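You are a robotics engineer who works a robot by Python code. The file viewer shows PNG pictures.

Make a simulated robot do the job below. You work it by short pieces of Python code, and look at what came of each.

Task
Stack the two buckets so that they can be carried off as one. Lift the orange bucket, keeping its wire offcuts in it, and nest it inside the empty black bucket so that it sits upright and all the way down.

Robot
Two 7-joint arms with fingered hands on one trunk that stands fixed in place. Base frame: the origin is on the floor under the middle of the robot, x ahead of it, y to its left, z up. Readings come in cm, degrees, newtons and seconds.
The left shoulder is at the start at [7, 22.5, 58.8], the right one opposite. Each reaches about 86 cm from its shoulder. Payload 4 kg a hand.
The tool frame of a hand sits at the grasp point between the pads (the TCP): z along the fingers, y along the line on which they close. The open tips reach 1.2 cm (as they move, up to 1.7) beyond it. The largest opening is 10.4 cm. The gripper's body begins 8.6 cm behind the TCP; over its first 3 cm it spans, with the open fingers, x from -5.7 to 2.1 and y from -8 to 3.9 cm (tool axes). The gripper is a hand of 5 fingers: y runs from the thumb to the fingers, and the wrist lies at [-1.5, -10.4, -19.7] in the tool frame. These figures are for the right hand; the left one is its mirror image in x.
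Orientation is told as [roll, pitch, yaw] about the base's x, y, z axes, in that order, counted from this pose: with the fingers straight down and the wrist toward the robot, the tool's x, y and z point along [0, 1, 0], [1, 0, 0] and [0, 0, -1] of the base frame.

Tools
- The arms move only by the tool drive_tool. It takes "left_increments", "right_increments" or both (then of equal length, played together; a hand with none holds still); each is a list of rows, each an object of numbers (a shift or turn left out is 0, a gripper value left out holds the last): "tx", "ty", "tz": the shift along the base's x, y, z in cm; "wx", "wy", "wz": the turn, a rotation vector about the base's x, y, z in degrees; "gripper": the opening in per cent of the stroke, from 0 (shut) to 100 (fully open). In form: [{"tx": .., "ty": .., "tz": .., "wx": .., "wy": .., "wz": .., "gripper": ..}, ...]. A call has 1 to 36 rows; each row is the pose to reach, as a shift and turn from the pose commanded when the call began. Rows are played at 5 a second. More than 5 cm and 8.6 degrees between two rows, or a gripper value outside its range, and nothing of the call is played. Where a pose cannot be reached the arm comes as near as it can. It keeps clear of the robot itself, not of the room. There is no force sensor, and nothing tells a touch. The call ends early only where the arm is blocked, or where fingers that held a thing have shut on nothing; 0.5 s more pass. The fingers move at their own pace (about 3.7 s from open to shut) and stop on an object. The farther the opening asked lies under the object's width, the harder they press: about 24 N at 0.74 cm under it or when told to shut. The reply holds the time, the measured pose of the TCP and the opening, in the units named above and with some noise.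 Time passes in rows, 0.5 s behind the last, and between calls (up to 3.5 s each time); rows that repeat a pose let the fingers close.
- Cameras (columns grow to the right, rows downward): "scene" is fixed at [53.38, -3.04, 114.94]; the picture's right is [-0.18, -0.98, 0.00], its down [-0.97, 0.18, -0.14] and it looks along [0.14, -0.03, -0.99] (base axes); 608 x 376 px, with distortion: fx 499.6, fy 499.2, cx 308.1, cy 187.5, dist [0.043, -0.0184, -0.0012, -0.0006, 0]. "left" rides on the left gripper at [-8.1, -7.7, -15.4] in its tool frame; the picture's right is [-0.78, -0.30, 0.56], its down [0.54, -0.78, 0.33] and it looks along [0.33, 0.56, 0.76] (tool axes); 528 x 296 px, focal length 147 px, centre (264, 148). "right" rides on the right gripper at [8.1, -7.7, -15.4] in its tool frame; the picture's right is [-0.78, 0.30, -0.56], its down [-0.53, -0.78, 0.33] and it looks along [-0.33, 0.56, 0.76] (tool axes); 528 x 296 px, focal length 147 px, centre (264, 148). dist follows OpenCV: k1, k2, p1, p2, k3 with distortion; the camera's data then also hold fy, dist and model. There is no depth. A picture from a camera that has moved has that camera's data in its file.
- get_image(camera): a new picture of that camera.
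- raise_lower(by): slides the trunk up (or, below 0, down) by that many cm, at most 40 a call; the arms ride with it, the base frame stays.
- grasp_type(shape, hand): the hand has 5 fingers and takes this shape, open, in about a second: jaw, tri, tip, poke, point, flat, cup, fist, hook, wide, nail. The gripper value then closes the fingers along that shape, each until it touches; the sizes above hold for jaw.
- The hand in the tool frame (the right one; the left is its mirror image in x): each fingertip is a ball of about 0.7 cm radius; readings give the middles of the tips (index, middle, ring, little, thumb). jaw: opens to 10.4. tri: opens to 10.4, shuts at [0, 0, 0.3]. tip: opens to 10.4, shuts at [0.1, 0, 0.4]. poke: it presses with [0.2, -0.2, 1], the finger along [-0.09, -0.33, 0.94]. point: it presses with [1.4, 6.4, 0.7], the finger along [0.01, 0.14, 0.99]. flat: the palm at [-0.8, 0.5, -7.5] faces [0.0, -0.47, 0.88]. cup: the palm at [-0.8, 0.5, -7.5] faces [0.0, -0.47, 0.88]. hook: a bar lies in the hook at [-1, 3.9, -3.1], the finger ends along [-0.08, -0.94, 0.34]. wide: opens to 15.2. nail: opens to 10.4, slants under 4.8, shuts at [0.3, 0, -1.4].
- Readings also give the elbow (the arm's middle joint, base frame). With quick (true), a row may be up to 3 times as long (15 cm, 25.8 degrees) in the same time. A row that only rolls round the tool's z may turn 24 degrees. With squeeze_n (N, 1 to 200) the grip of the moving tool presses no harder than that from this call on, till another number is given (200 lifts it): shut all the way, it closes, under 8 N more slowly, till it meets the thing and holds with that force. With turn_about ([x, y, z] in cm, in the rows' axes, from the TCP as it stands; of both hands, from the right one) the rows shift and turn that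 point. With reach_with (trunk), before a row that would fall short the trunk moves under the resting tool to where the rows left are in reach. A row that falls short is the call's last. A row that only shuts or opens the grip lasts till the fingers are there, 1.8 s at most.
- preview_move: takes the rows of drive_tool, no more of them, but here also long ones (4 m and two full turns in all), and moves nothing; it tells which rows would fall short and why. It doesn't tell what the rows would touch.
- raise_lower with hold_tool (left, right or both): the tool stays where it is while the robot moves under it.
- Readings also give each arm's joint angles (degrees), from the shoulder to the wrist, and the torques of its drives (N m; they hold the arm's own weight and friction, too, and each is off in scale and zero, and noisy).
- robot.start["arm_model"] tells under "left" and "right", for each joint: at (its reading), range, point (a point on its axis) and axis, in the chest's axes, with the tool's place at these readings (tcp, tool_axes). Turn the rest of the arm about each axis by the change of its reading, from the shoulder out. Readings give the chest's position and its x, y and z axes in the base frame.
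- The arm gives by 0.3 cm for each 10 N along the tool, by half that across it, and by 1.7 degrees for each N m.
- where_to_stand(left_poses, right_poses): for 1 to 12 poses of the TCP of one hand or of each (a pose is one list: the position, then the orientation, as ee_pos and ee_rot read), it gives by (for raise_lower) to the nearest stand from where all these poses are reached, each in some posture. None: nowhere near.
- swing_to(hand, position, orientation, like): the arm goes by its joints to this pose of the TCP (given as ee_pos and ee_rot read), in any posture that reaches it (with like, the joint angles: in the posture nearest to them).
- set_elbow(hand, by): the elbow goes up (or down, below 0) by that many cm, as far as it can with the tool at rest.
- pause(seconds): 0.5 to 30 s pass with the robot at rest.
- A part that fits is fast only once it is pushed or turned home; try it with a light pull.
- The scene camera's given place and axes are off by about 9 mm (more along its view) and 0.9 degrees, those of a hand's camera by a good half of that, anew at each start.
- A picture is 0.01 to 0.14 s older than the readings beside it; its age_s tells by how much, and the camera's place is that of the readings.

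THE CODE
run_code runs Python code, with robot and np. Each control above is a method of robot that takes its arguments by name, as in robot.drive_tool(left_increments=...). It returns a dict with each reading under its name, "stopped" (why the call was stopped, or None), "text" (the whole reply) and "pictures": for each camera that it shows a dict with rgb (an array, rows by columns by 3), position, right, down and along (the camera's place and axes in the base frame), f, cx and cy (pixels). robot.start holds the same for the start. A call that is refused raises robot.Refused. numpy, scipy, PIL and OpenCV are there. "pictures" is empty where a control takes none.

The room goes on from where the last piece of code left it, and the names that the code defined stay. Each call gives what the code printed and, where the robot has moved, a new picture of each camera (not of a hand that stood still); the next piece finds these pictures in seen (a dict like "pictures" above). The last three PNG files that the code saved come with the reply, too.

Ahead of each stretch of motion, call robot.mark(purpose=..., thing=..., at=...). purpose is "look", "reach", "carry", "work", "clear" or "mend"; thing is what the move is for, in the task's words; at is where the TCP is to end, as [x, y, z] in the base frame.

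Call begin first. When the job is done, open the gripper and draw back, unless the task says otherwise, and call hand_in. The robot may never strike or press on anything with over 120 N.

Request:
begin()

```text
The code runs in /workdir/runs/start0.
t: 0.0
left_ee_pos: [52.4, 17.77, 42.5]
left_ee_rot: [0.0, -0.1, -0.1]
left_grip_width: 10.34
left_shape: jaw
left_fingertips: [[-0.54, 5.79, 0.38], [1.05, 5.92, 0.42], [2.79, 5.91, -0.06], [4.28, 5.69, -1.87], [0.03, -5.87, 0.15]]
left_joint angles: [66.0, 45.6, -53.9, 120.4, 49.9, -96.9, 58.8]
left_joint torques: [14.86, 2.62, 9.0, 2.73, -0.45, 0.36, -0.11]
left_elbow: [29.66, 44.96, 49.83]
right_ee_pos: [54.13, -23.89, 44.94]
right_ee_rot: [0.0, 0.1, 0.0]
right_grip_width: 10.39
right_shape: jaw
right_fingertips: [[0.59, 5.81, 0.34], [-1.09, 5.89, 0.37], [-2.8, 5.86, 0.08], [-4.3, 5.7, -1.85], [-0.01, -5.91, 0.2]]
right_joint angles: [63.8, 51.7, -45.5, 116.1, -125.4, 94.5, -131.9]
right_joint torques: [11.88, 4.06, 6.62, 1.92, -0.67, -0.62, -0.04]
right_elbow: [26.81, -47.41, 50.68]
trunk travel left (down, up): [-8.3, 85.7]
chest position: [-0.06, 0.08, 58.65]
chest axes: [[1.0, -0.0002, -0.0002], [0.0002, 1.0, 0.0], [0.0002, 0.0, 1.0]]
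at 0 s; pictures: scene, right, left
```

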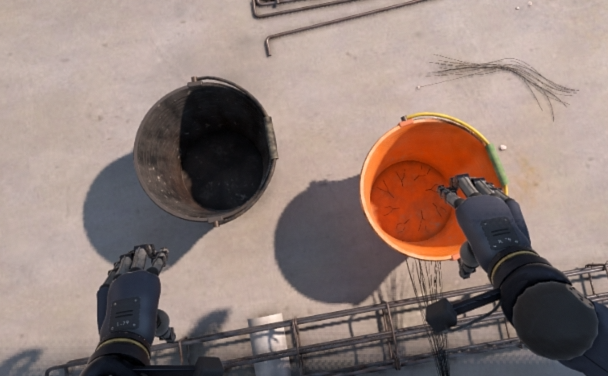

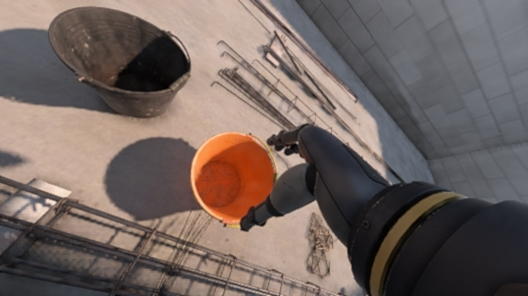

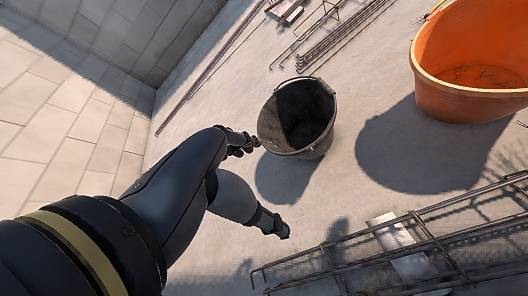

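```python
from PIL import Image
import cv2
S=robot.start
print(S.keys())
P=S['pictures']
for k,v in P.items():
    print(k,{a:b for a,b in v.items() if a!='rgb'})
    im=Image.fromarray(v['rgb']); im.resize((im.width*3,im.height*3),Image.LANCZOS).save(f'{k}0.png')
print(S['arm_model'])
```

```text
dict_keys(['stopped', 'text', 't', 'left_ee_pos', 'left_ee_rot', 'left_grip_width', 'left_shape', 'left_fingertips', 'left_joint angles', 'left_joint torques', 'left_elbow', 'right_ee_pos', 'right_ee_rot', 'right_grip_width', 'right_shape', 'right_fingertips', 'right_joint angles', 'right_joint torques', 'right_elbow', 'trunk travel left (down, up)', 'chest position', 'chest axes', 'pictures', 'arm_model'])
scene {'position': array([ 53.38,  -3.04, 114.94]), 'right': array([-0.1831, -0.9831,  0.    ]), 'down': array([-0.9733,  0.1812, -0.1408]), 'along': array([ 0.1384, -0.0258, -0.99  ]), 'f': 499.6, 'cx': 308.1, 'cy': 187.5, 'fy': 499.2, 'dist': array([ 0.043 , -0.0184, -0.0012, -0.0006,  0.    ]), 'model': 'radial', 'age_s': 0.052}
right {'position': array([ 46.48, -15.91,  60.37]), 'right': array([ 0.2962, -0.7762,  0.5565]), 'down': array([-0.777 , -0.5347, -0.3324]), 'along': array([ 0.5555, -0.334 , -0.7615]), 'f': 147.2, 'cx': 264.0, 'cy': 148.0, 'age_s': 0.046}
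left {'position': array([44.75,  9.59, 57.98]), 'right': array([-0.2958, -0.776 , -0.5571]), 'down': array([-0.7768,  0.5349, -0.3325]), 'along': array([ 0.556 ,  0.3345, -0.7609]), 'f': 147.2, 'cx': 264.0, 'cy': 148.0, 'age_s': 0.038}
{'left': {'at': [65.95, 45.55, -53.93, 120.38, 49.88, -96.9, 58.81], 'range': [[-66.0, 170.0], [-23.0, 147.0], [-147.0, 147.0], [2.0, 144.0], [-164.0, 164.0], [-115.0, 115.0], [-172.0, 172.0]], 'point': [[6.99, 15.5, 0.01], [6.99, 22.5, 0.01], [13.32, 29.57, -2.82], [29.63, 44.93, -8.8], [34.86, 37.16, -4.96], [41.99, 19.26, 3.58], [45.3, 19.26, -0.81]], 'axis': [[0.0, -1.0, 0.0], [0.4073, 0.0, 0.9133], [-0.6395, -0.7139, 0.2852], [0.0547, -0.4123, -0.9094], [-0.338, 0.8493, -0.4054], [-0.6833, -0.5177, -0.5149], [-0.6019, 0.0002, 0.7986]], 'slides': [False, False, False, False, False, False, False], 'tcp': [52.43, 17.75, -16.14], 'tool_axes': [[0.0002, 1.0, 0.0], [1.0, -0.0002, 0.0001], [0.0001, 0.0, -1.0]]}, 'right': {'at': [63.77, 51.74, -45.48, 116.15, -125.39, 94.51, -131.87], 'range': [[-66.0, 170.0], [-23.0, 147.0], [-147.0, 147.0], [2.0, 144.0], [-164.0, 164.0], [-115.0, 115.0], [-172.0, 172.0]], 'point': [[6.99, -15.5, 0.01], [6.99, -22.5, 0.01], [12.49, -30.27, -2.7], [26.95, -47.53, -8.26], [33.46, -41.19, -3.82], [43.67, -25.54, 5.95], [46.98, -25.54, 1.56]], 'axis': [[0.0, -1.0, 0.0], [-0.4418, 0.0, -0.8971], [0.5555, -0.7852, -0.2735], [-0.1789, -0.4341, 0.8829], [0.4842, 0.7423, 0.4632], [-0.5946, 0.6675, -0.4483], [0.6019, -0.0001, -0.7986]], 'slides': [False, False, False, False, False, False, False], 'tcp': [54.11, -24.04, -13.78], 'tool_axes': [[0.0002, 1.0, 0.0], [1.0, -0.0002, 0.0001], [0.0001, 0.0, -1.0]]}}
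at 0 s; pictures: scene0.png, right0.png, left0.png
```

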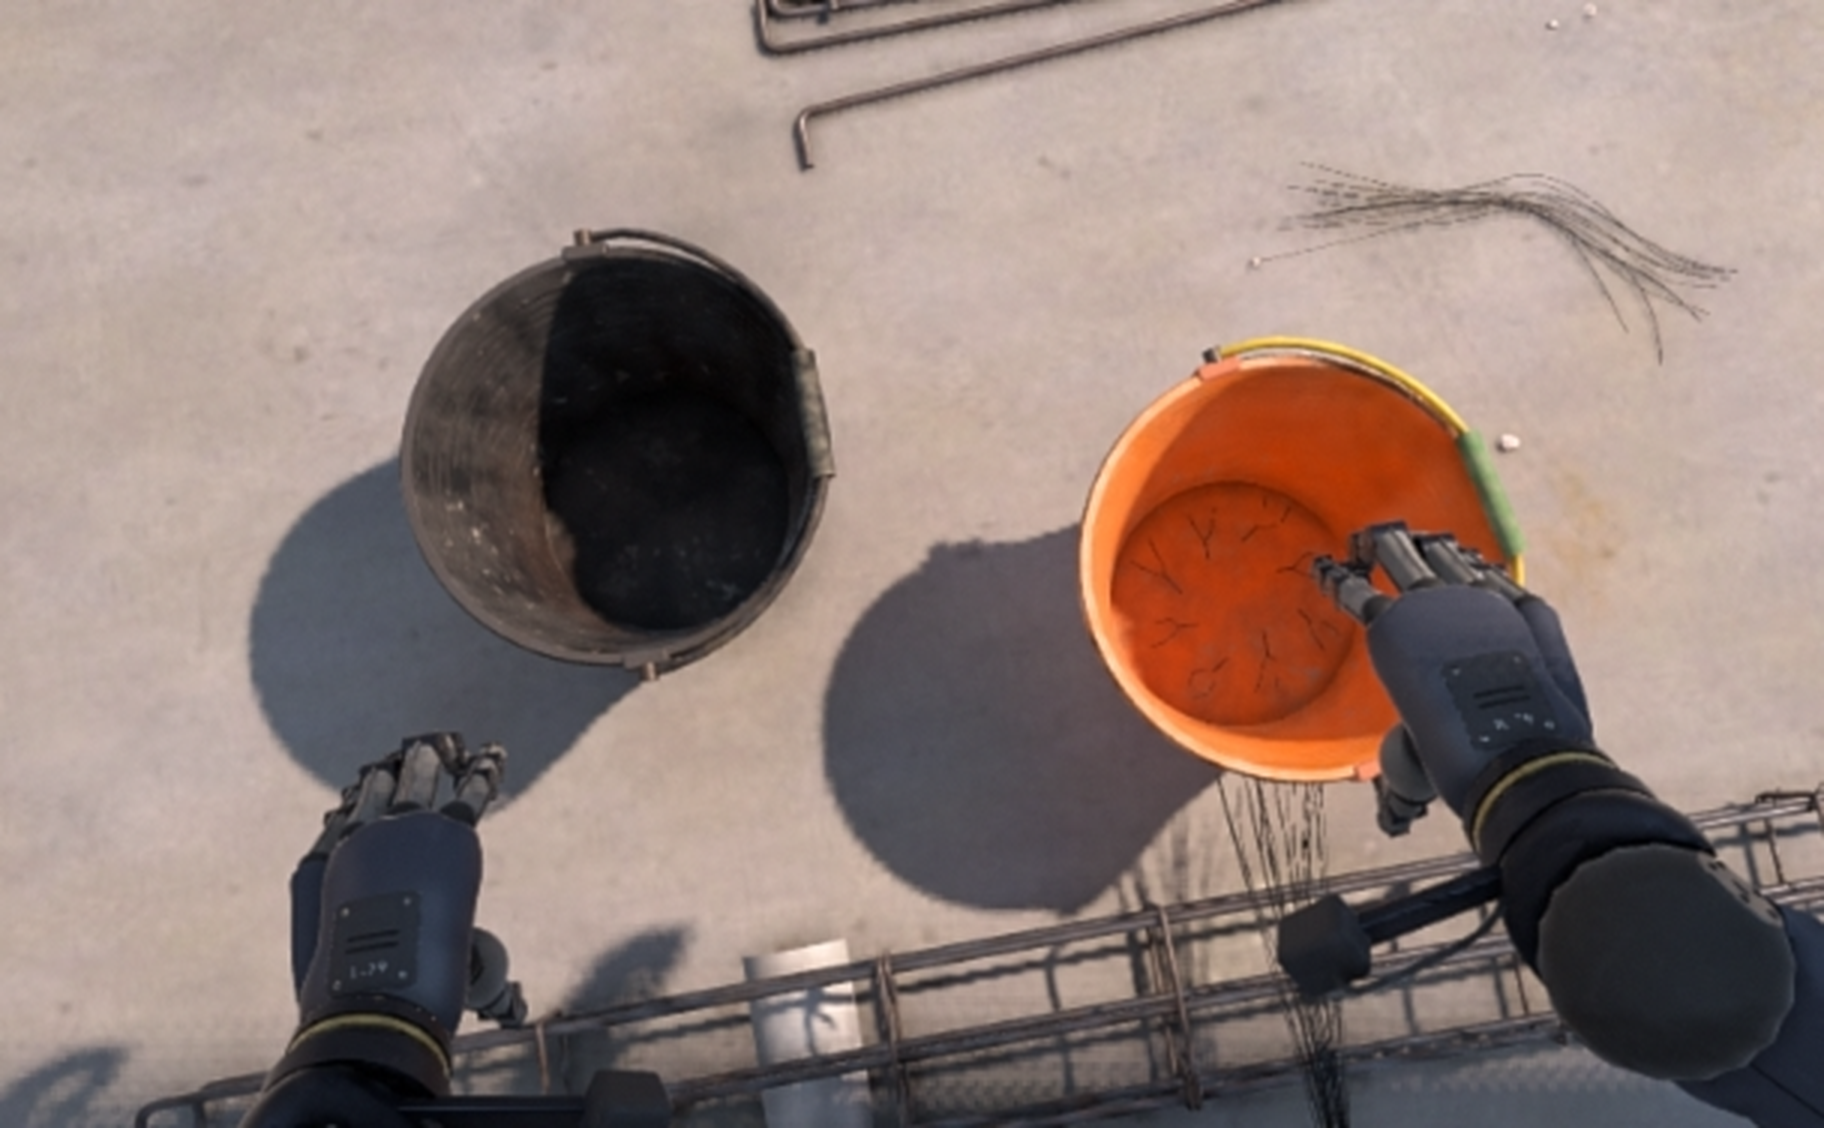

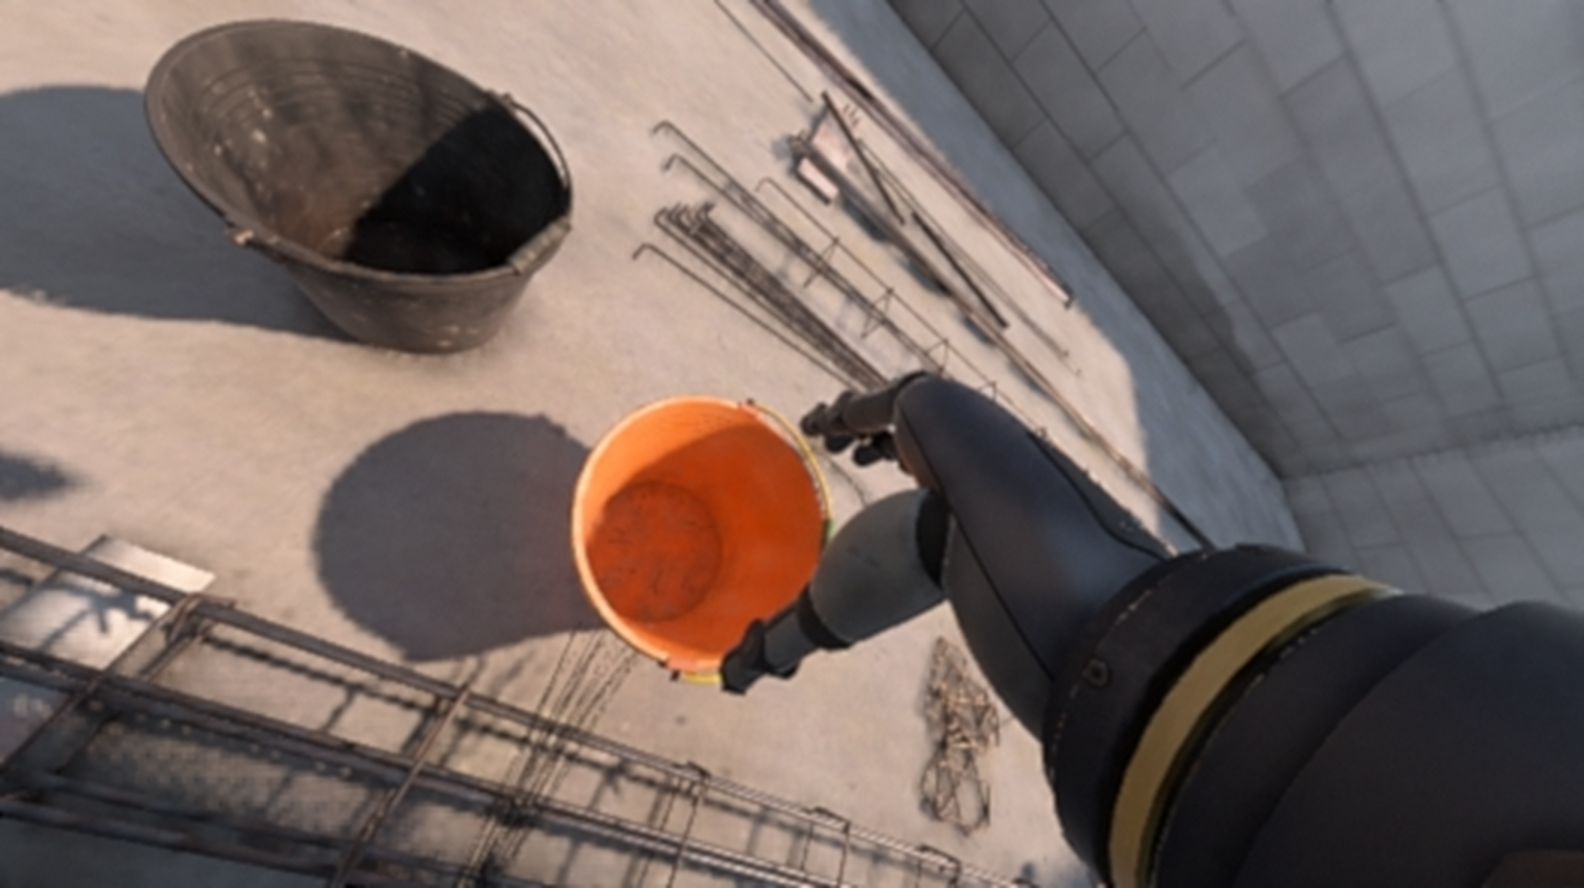

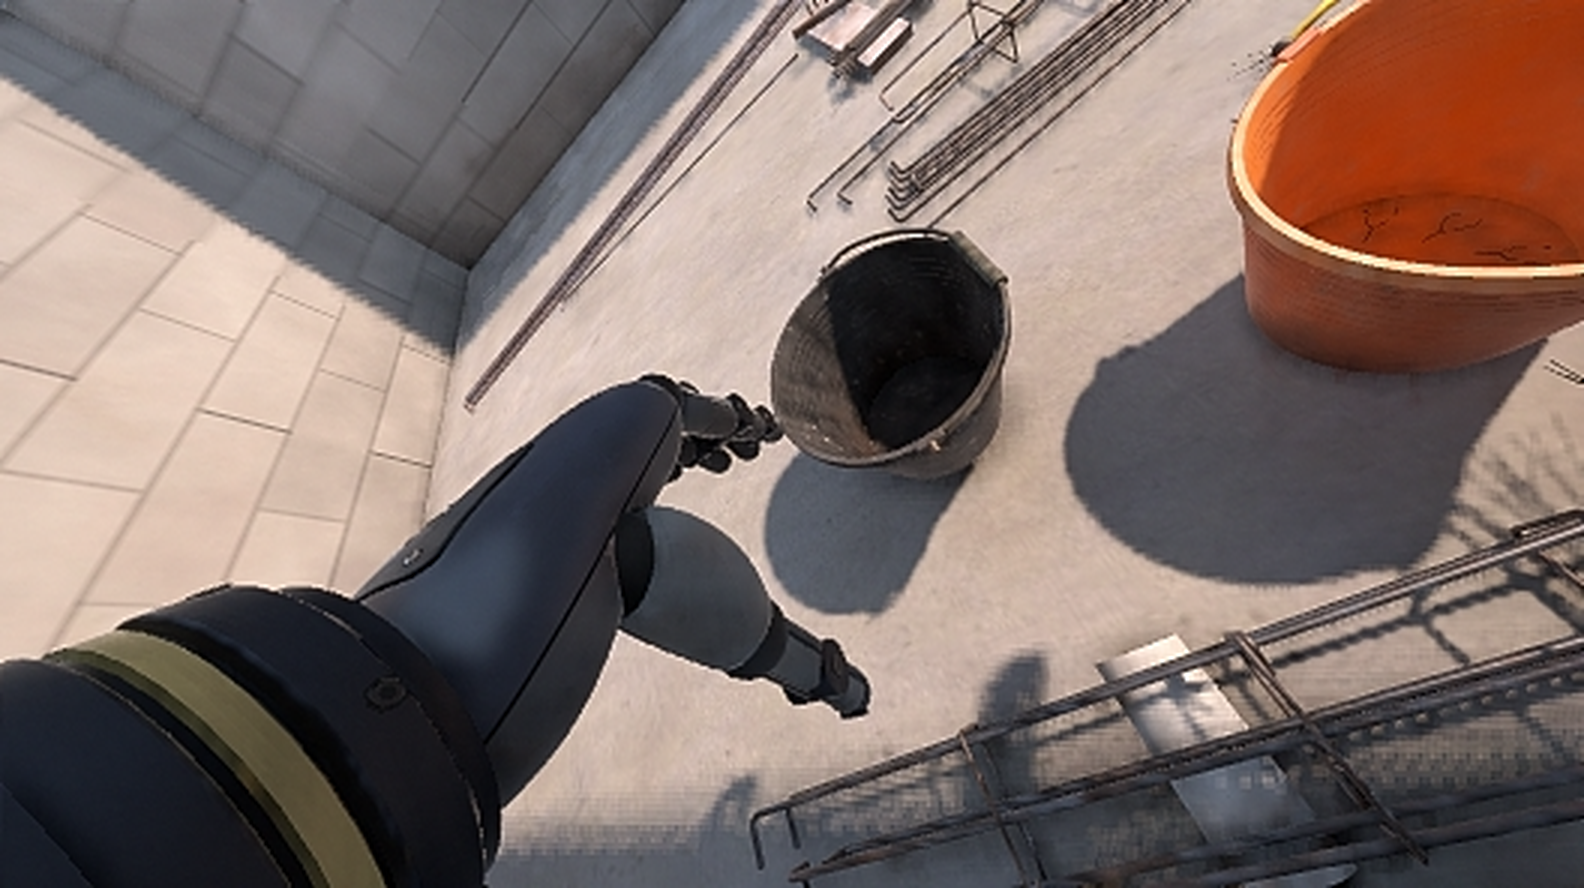

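```python
def crop(p,box,s,name,gamma=1):
    rgb=p['rgb'] if isinstance(p,dict) else p
    if gamma!=1: rgb=(255*(rgb/255.)**gamma).astype(np.uint8)
    im=Image.fromarray(rgb).crop(box); im.resize((im.width*s,im.height*s),Image.BICUBIC).save(name)
crop(P['scene'],(345,95,525,275),7,'a.png')
crop(P['scene'],(120,65,300,245),7,'b.png',0.6)
crop(P['right'],(175,115,295,245),10,'c.png')
```

```text
at 0 s; pictures: a.png, b.png, c.png
```

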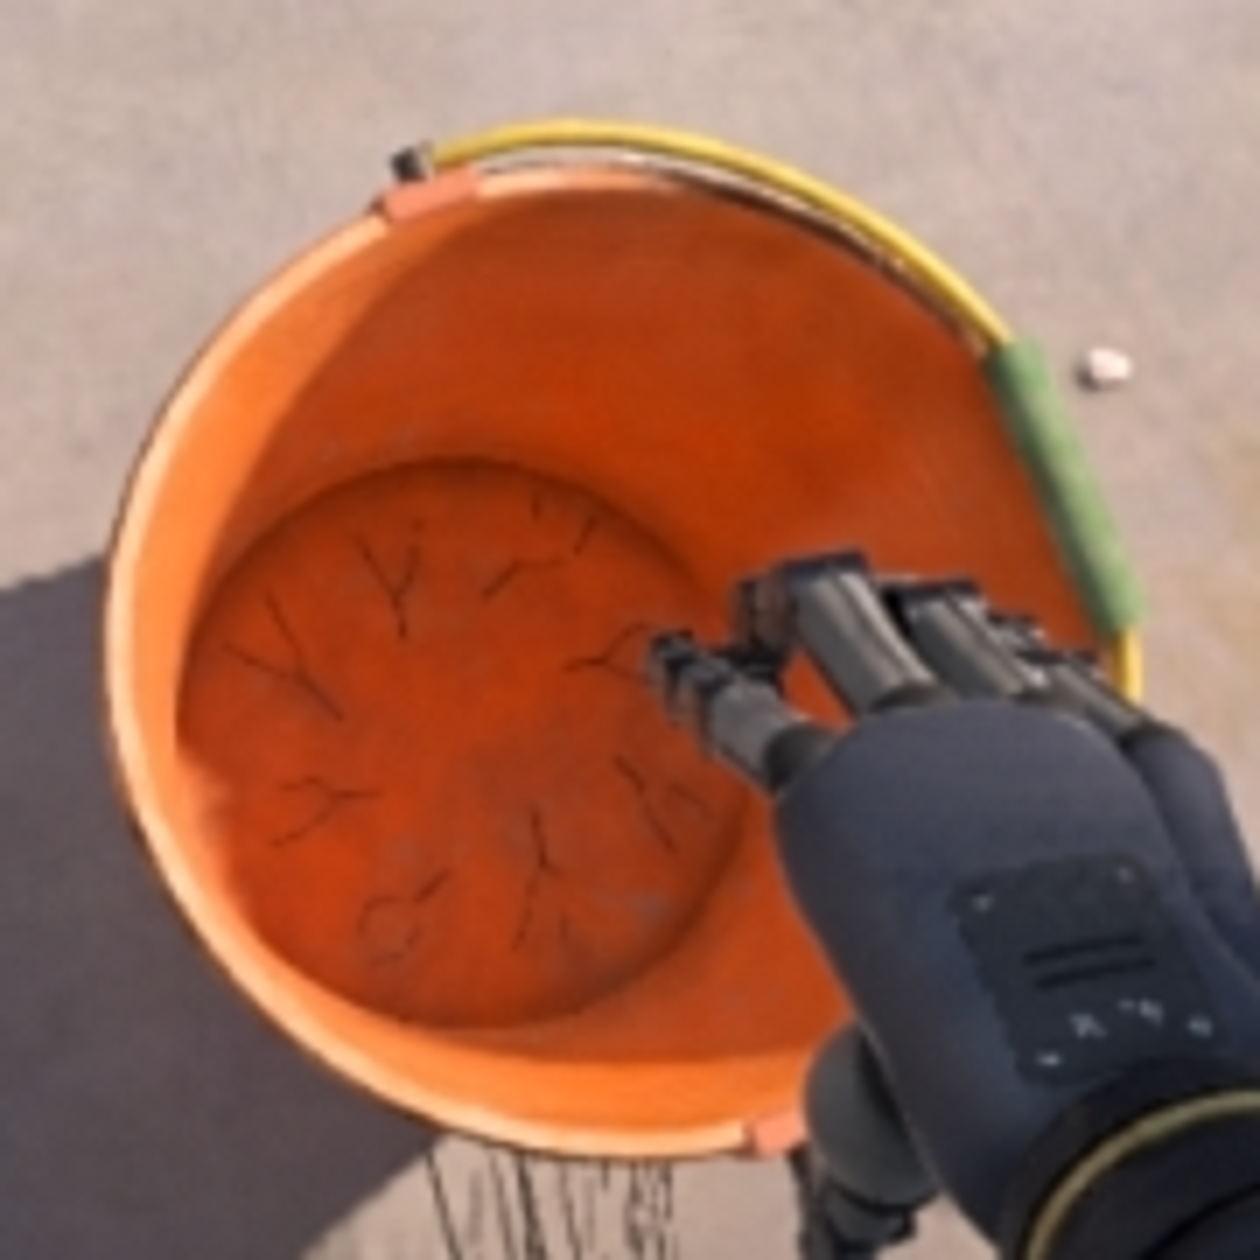

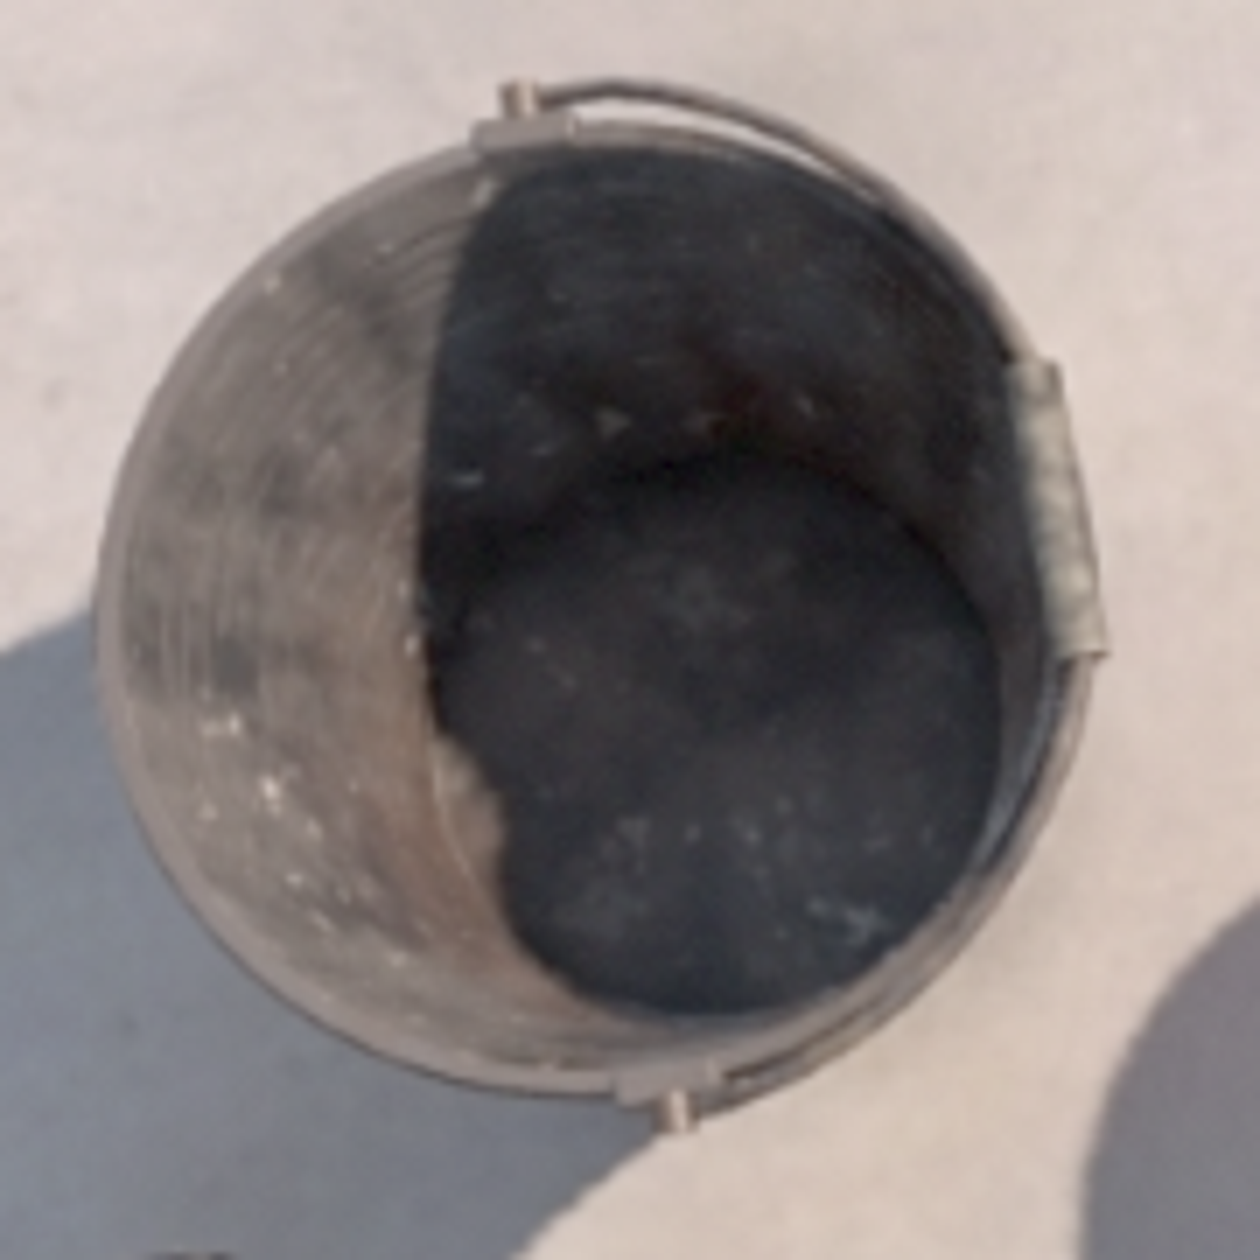

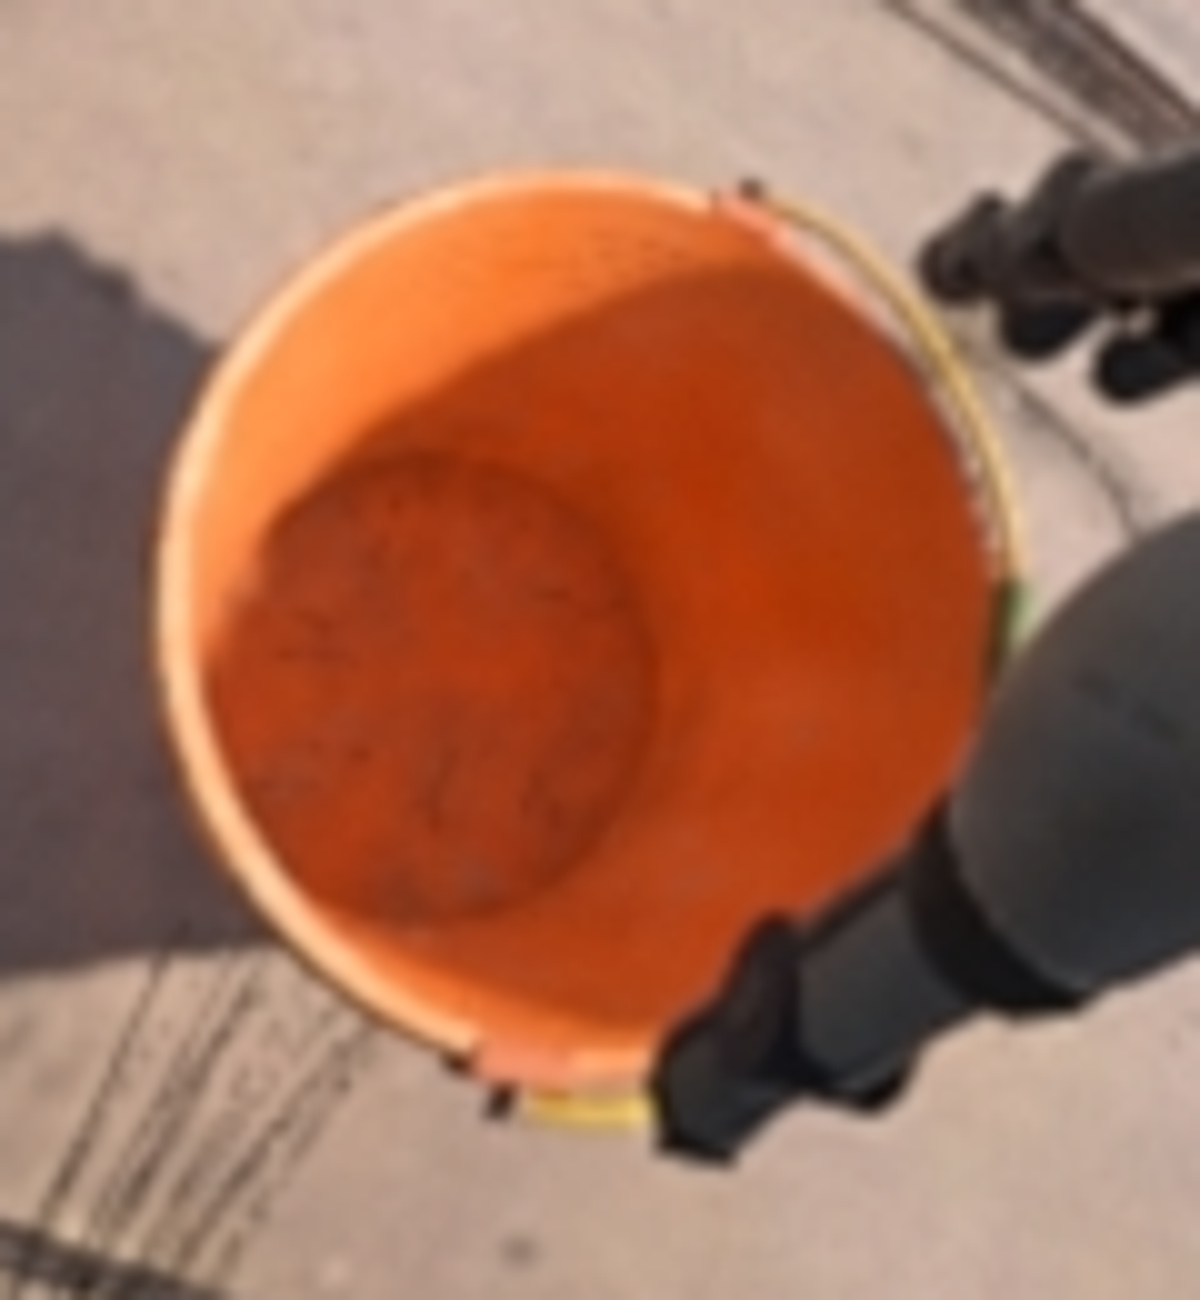

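```python
from scipy.optimize import least_squares
from scipy.spatial.transform import Rotation as Rot
def ray(p,uv):
    uv=np.atleast_2d(np.array(uv,float))
    K=np.array([[p['f'],0,p['cx']],[0,p.get('fy',p['f']),p['cy']],[0,0,1]])
    n=cv2.undistortPoints(uv.reshape(-1,1,2),K,np.array(p.get('dist',np.zeros(5)),float)).reshape(-1,2)
    d=n[:,:1]*p['right']+n[:,1:]*p['down']+p['along']
    return d/np.linalg.norm(d,axis=1,keepdims=True)
def onz(p,uv,z):
    d=ray(p,uv); t=(z-p['position'][2])/d[:,2]
    return p['position']+d*t[:,None]
def proj(p,X):
    X=np.atleast_2d(X)-p['position']
    c=np.stack([X@p['right'],X@p['down'],X@p['along']],1)
    K=np.array([[p['f'],0,p['cx']],[0,p.get('fy',p['f']),p['cy']],[0,0,1]])
    return cv2.projectPoints(c,np.zeros(3),np.zeros(3),K,np.array(p.get('dist',np.zeros(5)),float))[0].reshape(-1,2)
def tri(obs):
    A=np.zeros((3,3));b=np.zeros(3)
    for p,uv in obs:
        d=ray(p,uv)[0];M=np.eye(3)-np.outer(d,d);A+=M;b+=M@p['position']
    X=np.linalg.solve(A,b)
    return X,[np.round(proj(p,X)[0]-uv,1) for p,uv in obs]
def un(pts,o,s): return (np.array(pts,float)+0.5)/s-0.5+np.array(o)
# outer rim
o_sc=un([(105,650),(120,530),(170,395),(250,295),(350,220),(125,800),(200,950),(320,1070),(470,1140),(620,1160),(730,1150),(560,166),(680,172),(800,208),(900,270)],(345,95),7)
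o_r=un([(158,600),(175,450),(230,340),(340,235),(480,178),(600,172),(700,190),(180,770),(260,920),(380,1020),(620,1080),(850,280),(940,400)],(175,115),10)
o_l=un([(1229,160),(1240,115),(1268,70),(1240,200),(1290,238),(1370,265),(1470,278),(1560,277)],(0,0),3)
b_sc=un([(95,620),(115,490),(180,350),(280,230),(400,160),(120,760),(200,910),(330,1030),(480,1090),(590,1098),(660,122),(760,147)],(120,65),7)
b_r=un([(145,100),(160,60),(210,28),(280,19),(360,33),(440,65),(160,145),(200,200),(290,258),(380,282),(460,283)],(0,0),3)
b_l=un([(770,385),(780,335),(805,295),(780,425),(810,455),(860,468),(910,455),(975,400)],(0,0),3)
def fit(sets,x0):
    def res(x):
        r=[]
        for p,uv in sets:
            X=onz(p,uv,x[2]); dist=np.linalg.norm(X-p['position'],axis=1)
            r+=list((np.linalg.norm(X[:,:2]-x[:2],axis=1)-x[3]))
        return r
    s=least_squares(res,x0); return s.x,np.round(s.fun,2)
print(fit([(P['scene'],o_sc),(P['right'],o_r),(P['left'],o_l)],[60,-26,25,13]))
print(fit([(P['scene'],b_sc),(P['right'],b_r),(P['left'],b_l)],[75,13,25,13]))
print(fit([(P['right'],o_r),(P['left'],o_l)],[60,-26,25,13])[0])
print(fit([(P['right'],b_r),(P['left'],b_l)],[75,13,25,13])[0])
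ob_sc=un([(178,720),(215,590),(320,490),(450,456),(600,495),(700,580),(740,810),(680,920),(570,1005),(450,1028),(330,990)],(345,95),7)
ob_r=un([(430,452),(550,485),(630,580),(655,690),(620,820),(530,900),(420,925),(280,520)],(175,115),10)
print('bottom',fit([(P['scene'],ob_sc),(P['right'],ob_r)],[60,-26,0,10]))
print('pin far orange',tri([(P['scene'],un((410,163),(345,95),7)),(P['right'],un((750,190),(175,115),10)),(P['left'],un((1279,48),(0,0),3))]))
print('pin far black',tri([(P['scene'],un((520,98),(120,65),7)),(P['right'],un((508,97),(0,0),3)),(P['left'],un((826,270),(0,0),3))]))
print('pin near black',tri([(P['scene'],un((677,1113),(120,65),7)),(P['right'],un((241,237),(0,0),3)),(P['left'],un((937,444),(0,0),3))]))
print('grip black far end',tri([(P['scene'],un((1030,362),(120,65),7)),(P['right'],un((563,223),(0,0),3)),(P['left'],un((957,236),(0,0),3))]))
print('grip black near end',tri([(P['scene'],un((1080,655),(120,65),7)),(P['right'],un((517,268),(0,0),3)),(P['left'],un((1002,283),(0,0),3))]))
print('grip orange far end',tri([(P['scene'],un((1012,350),(345,95),7)),(P['right'],un((1012,585),(175,115),10))]))
print('bar',tri([(P['scene'],un((808,167),(0,0),3)),(P['right'],un((634,258),(0,0),3))]))
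```

```text
(array([ 62.75416391, -28.49984219,  20.23871943,  13.60971981]), array([-0.15, -0.28, -0.23, -0.28, -0.25,  0.13,  0.36,  0.57,  0.6 ,
        0.57,  0.63, -0.39, -0.31, -0.23, -0.24, -0.77, -0.53, -0.45,
       -0.38, -0.25, -0.09,  0.24, -0.63, -0.51, -0.52, -0.38,  0.51,
        0.38,  0.47,  0.43,  0.6 ,  0.55,  0.29,  0.19,  0.21,  0.17]))
(array([78.28617108, 13.11018748, 18.75512742, 13.84748918]), array([-0.09, -0.26, -0.38, -0.22, -0.31, -0.05,  0.11,  0.43,  0.61,
        0.61, -0.32, -0.37, -0.82, -0.92, -0.78, -0.44, -0.31, -0.16,
       -0.8 , -0.3 ,  0.19,  0.1 , -0.14,  0.82,  1.17,  1.26,  0.6 ,
        0.41,  0.47,  0.22, -0.34]))
[ 63.74843745 -29.39728672  18.81560585  14.02002512]
[80.83818496 14.09607356 16.11734381 14.89718514]
bottom (array([ 62.02080222, -27.97391204,   4.23476313,   8.98705648]), array([ 0.14,  0.14,  0.07,  0.02, -0.03,  0.1 , -0.04, -0.13,  0.13,
        0.36,  0.3 , -0.07,  0.15,  0.02,  0.03,  0.12, -0.15, -0.44,
       -0.71]))
pin far orange (array([ 77.22335252, -26.15323698,  20.08401323]), [array([-1.1, -2.2]), array([-1.,  0.]), array([ 3.4, -1.4])])
pin far black (array([92.85465825, 12.75946284, 19.35512107]), [array([-0.4, -2.4]), array([-2.3, -1.1]), array([ 1.4, -0.4])])
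pin near black (array([63.70050904, 12.81362844, 18.88538264]), [array([ 0.8, -3. ]), array([-3.9, -0.4]), array([0.7, 0.3])])
grip black far end (array([82.17462454, -0.22953093, 20.41136421]), [array([ 0.1, -1.7]), array([-1.3, -0.7]), array([ 1.1, -0. ])])
grip black near end (array([74.06407848, -0.31640972, 20.11157474]), [array([ 0.8, -3.1]), array([-3.1, -0.2]), array([ 1.2, -0.5])])
grip orange far end (array([ 68.21515183, -40.07540683,  22.55886366]), [array([-2. , -0.4]), array([0.7, 0.8])])
bar (array([102.51946986,  -3.08416404,   0.97711278]), [array([ 1.5, -1.1]), array([-0.9, -0.3])])
at 0 s; pictures: none, as the robot has not moved
```

```python
R0=np.array([[0,1,0],[1,0,0],[0,0,-1.]]).T
def Rtool(rpy): return Rot.from_euler('xyz',rpy,degrees=True).as_matrix()@R0
def tips(r,h): return np.array(r[h+'_ee_pos'])+np.array(r[h+'_fingertips'])@Rtool(r[h+'_ee_rot']).T
from PIL import ImageDraw
def over(p,box,s,name,pts=(),curves=(),gamma=1):
    rgb=p['rgb']
    if gamma!=1: rgb=(255*(rgb/255.)**gamma).astype(np.uint8)
    im=Image.fromarray(rgb).crop(box); im=im.resize((im.width*s,im.height*s),Image.BICUBIC)
    d=ImageDraw.Draw(im)
    f=lambda X:(proj(p,X)-box[:2]+0.5)*s-0.5
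    for X in pts:
        u,v=f(X)[0]; d.ellipse((u-4,v-4,u+4,v+4),outline=(0,255,0),width=2)
    for C in curves:
        d.line([tuple(q) for q in f(C)],fill=(0,255,255),width=1)
    if name: im.save(name)
    return im
T=list(tips(S,'left'))+list(tips(S,'right'))
a=over(P['scene'],(80,225,200,365),6,None,T,gamma=.6);b=over(P['scene'],(420,155,540,295),6,None,T,gamma=.6)
im=Image.new('RGB',(1440,840));im.paste(a,(0,0));im.paste(b,(720,0));im.save('a.png')
over(P['right'],(200,100,340,250),8,'b.png',tips(S,'right'),gamma=.6)
over(P['left'],(190,100,330,250),8,'c.png',tips(S,'left'),gamma=.6)
```

```text
at 0 s; pictures: a.png, b.png, c.png
```

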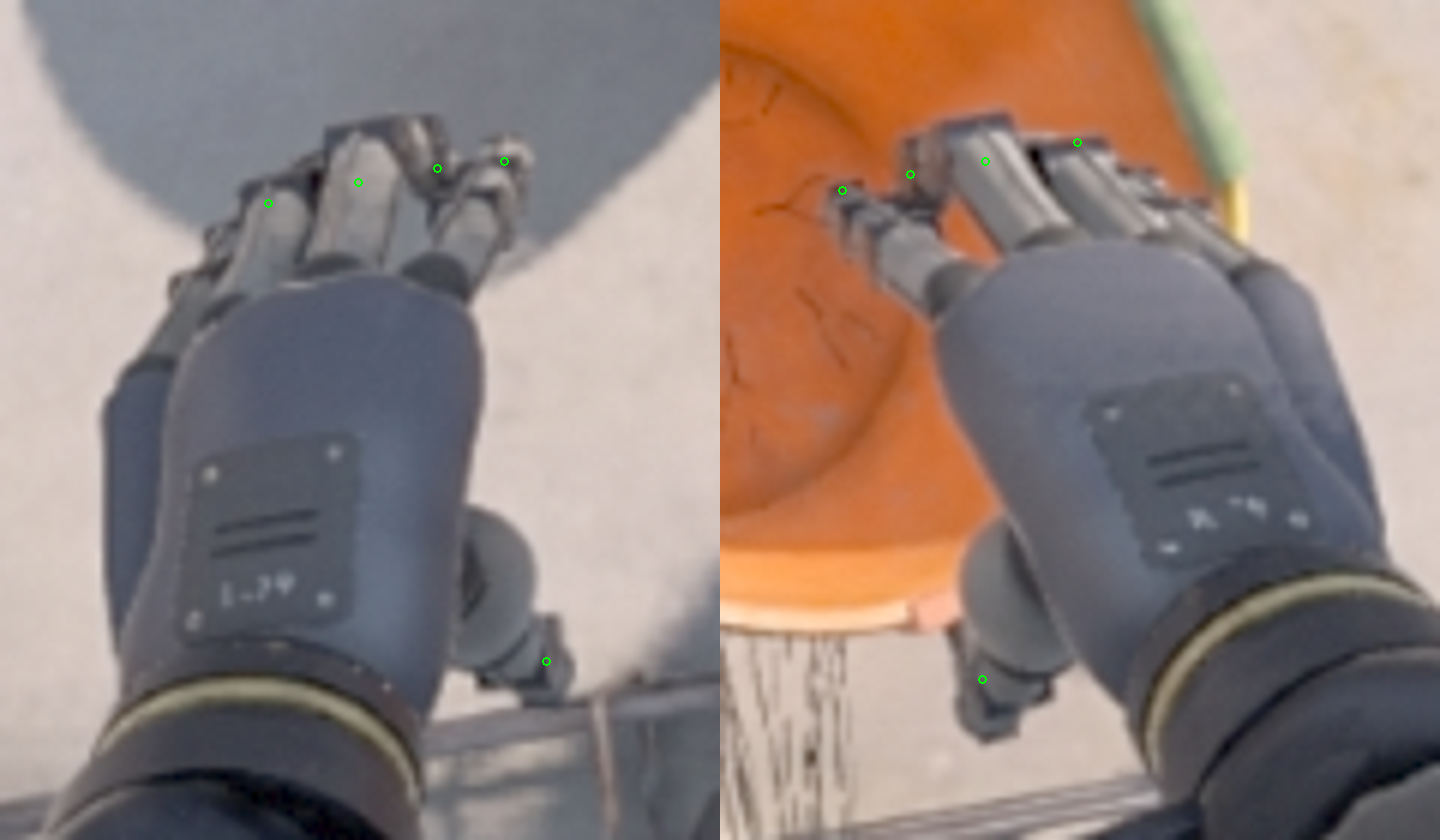

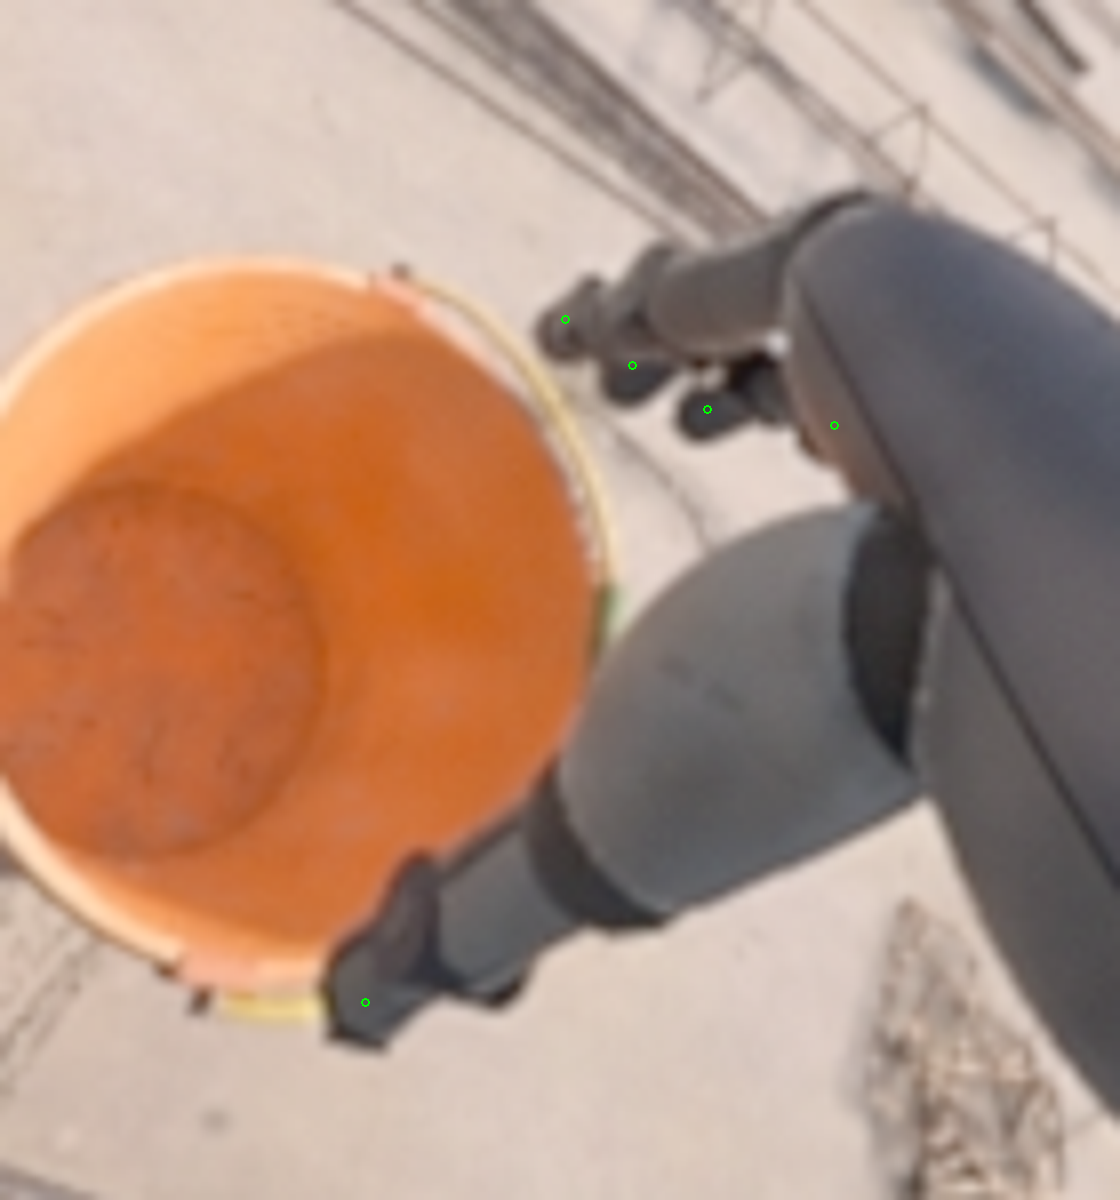

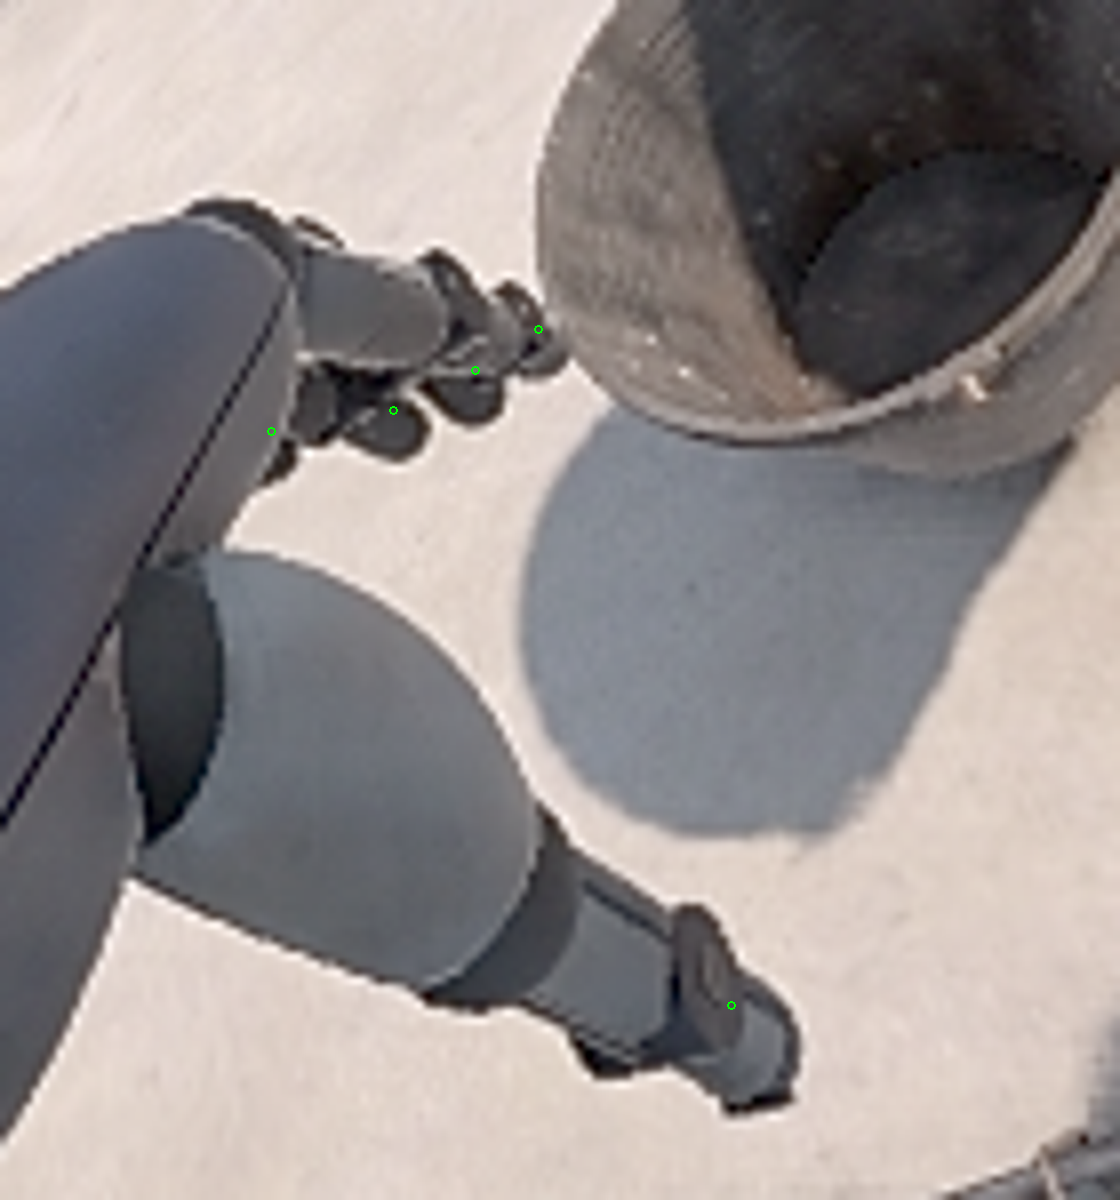

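```python
def mont(ims,name):
    W=sum(i.width for i in ims);H=max(i.height for i in ims)
    im=Image.new('RGB',(W,H));x=0
    for i in ims: im.paste(i,(x,0));x+=i.width
    im.save(name)
mont([over(P['scene'],(235,295,315,375),7,None),over(P['right'],(10,160,90,240),7,None),over(P['left'],(350,190,430,270),7,None)],'a.png')
over(P['left'],(245,65,350,170),11,'b.png',gamma=.6)
over(P['right'],(40,0,200,125),9,'c.png',gamma=.6)
```

```text
at 0 s; pictures: a.png, b.png, c.png
```

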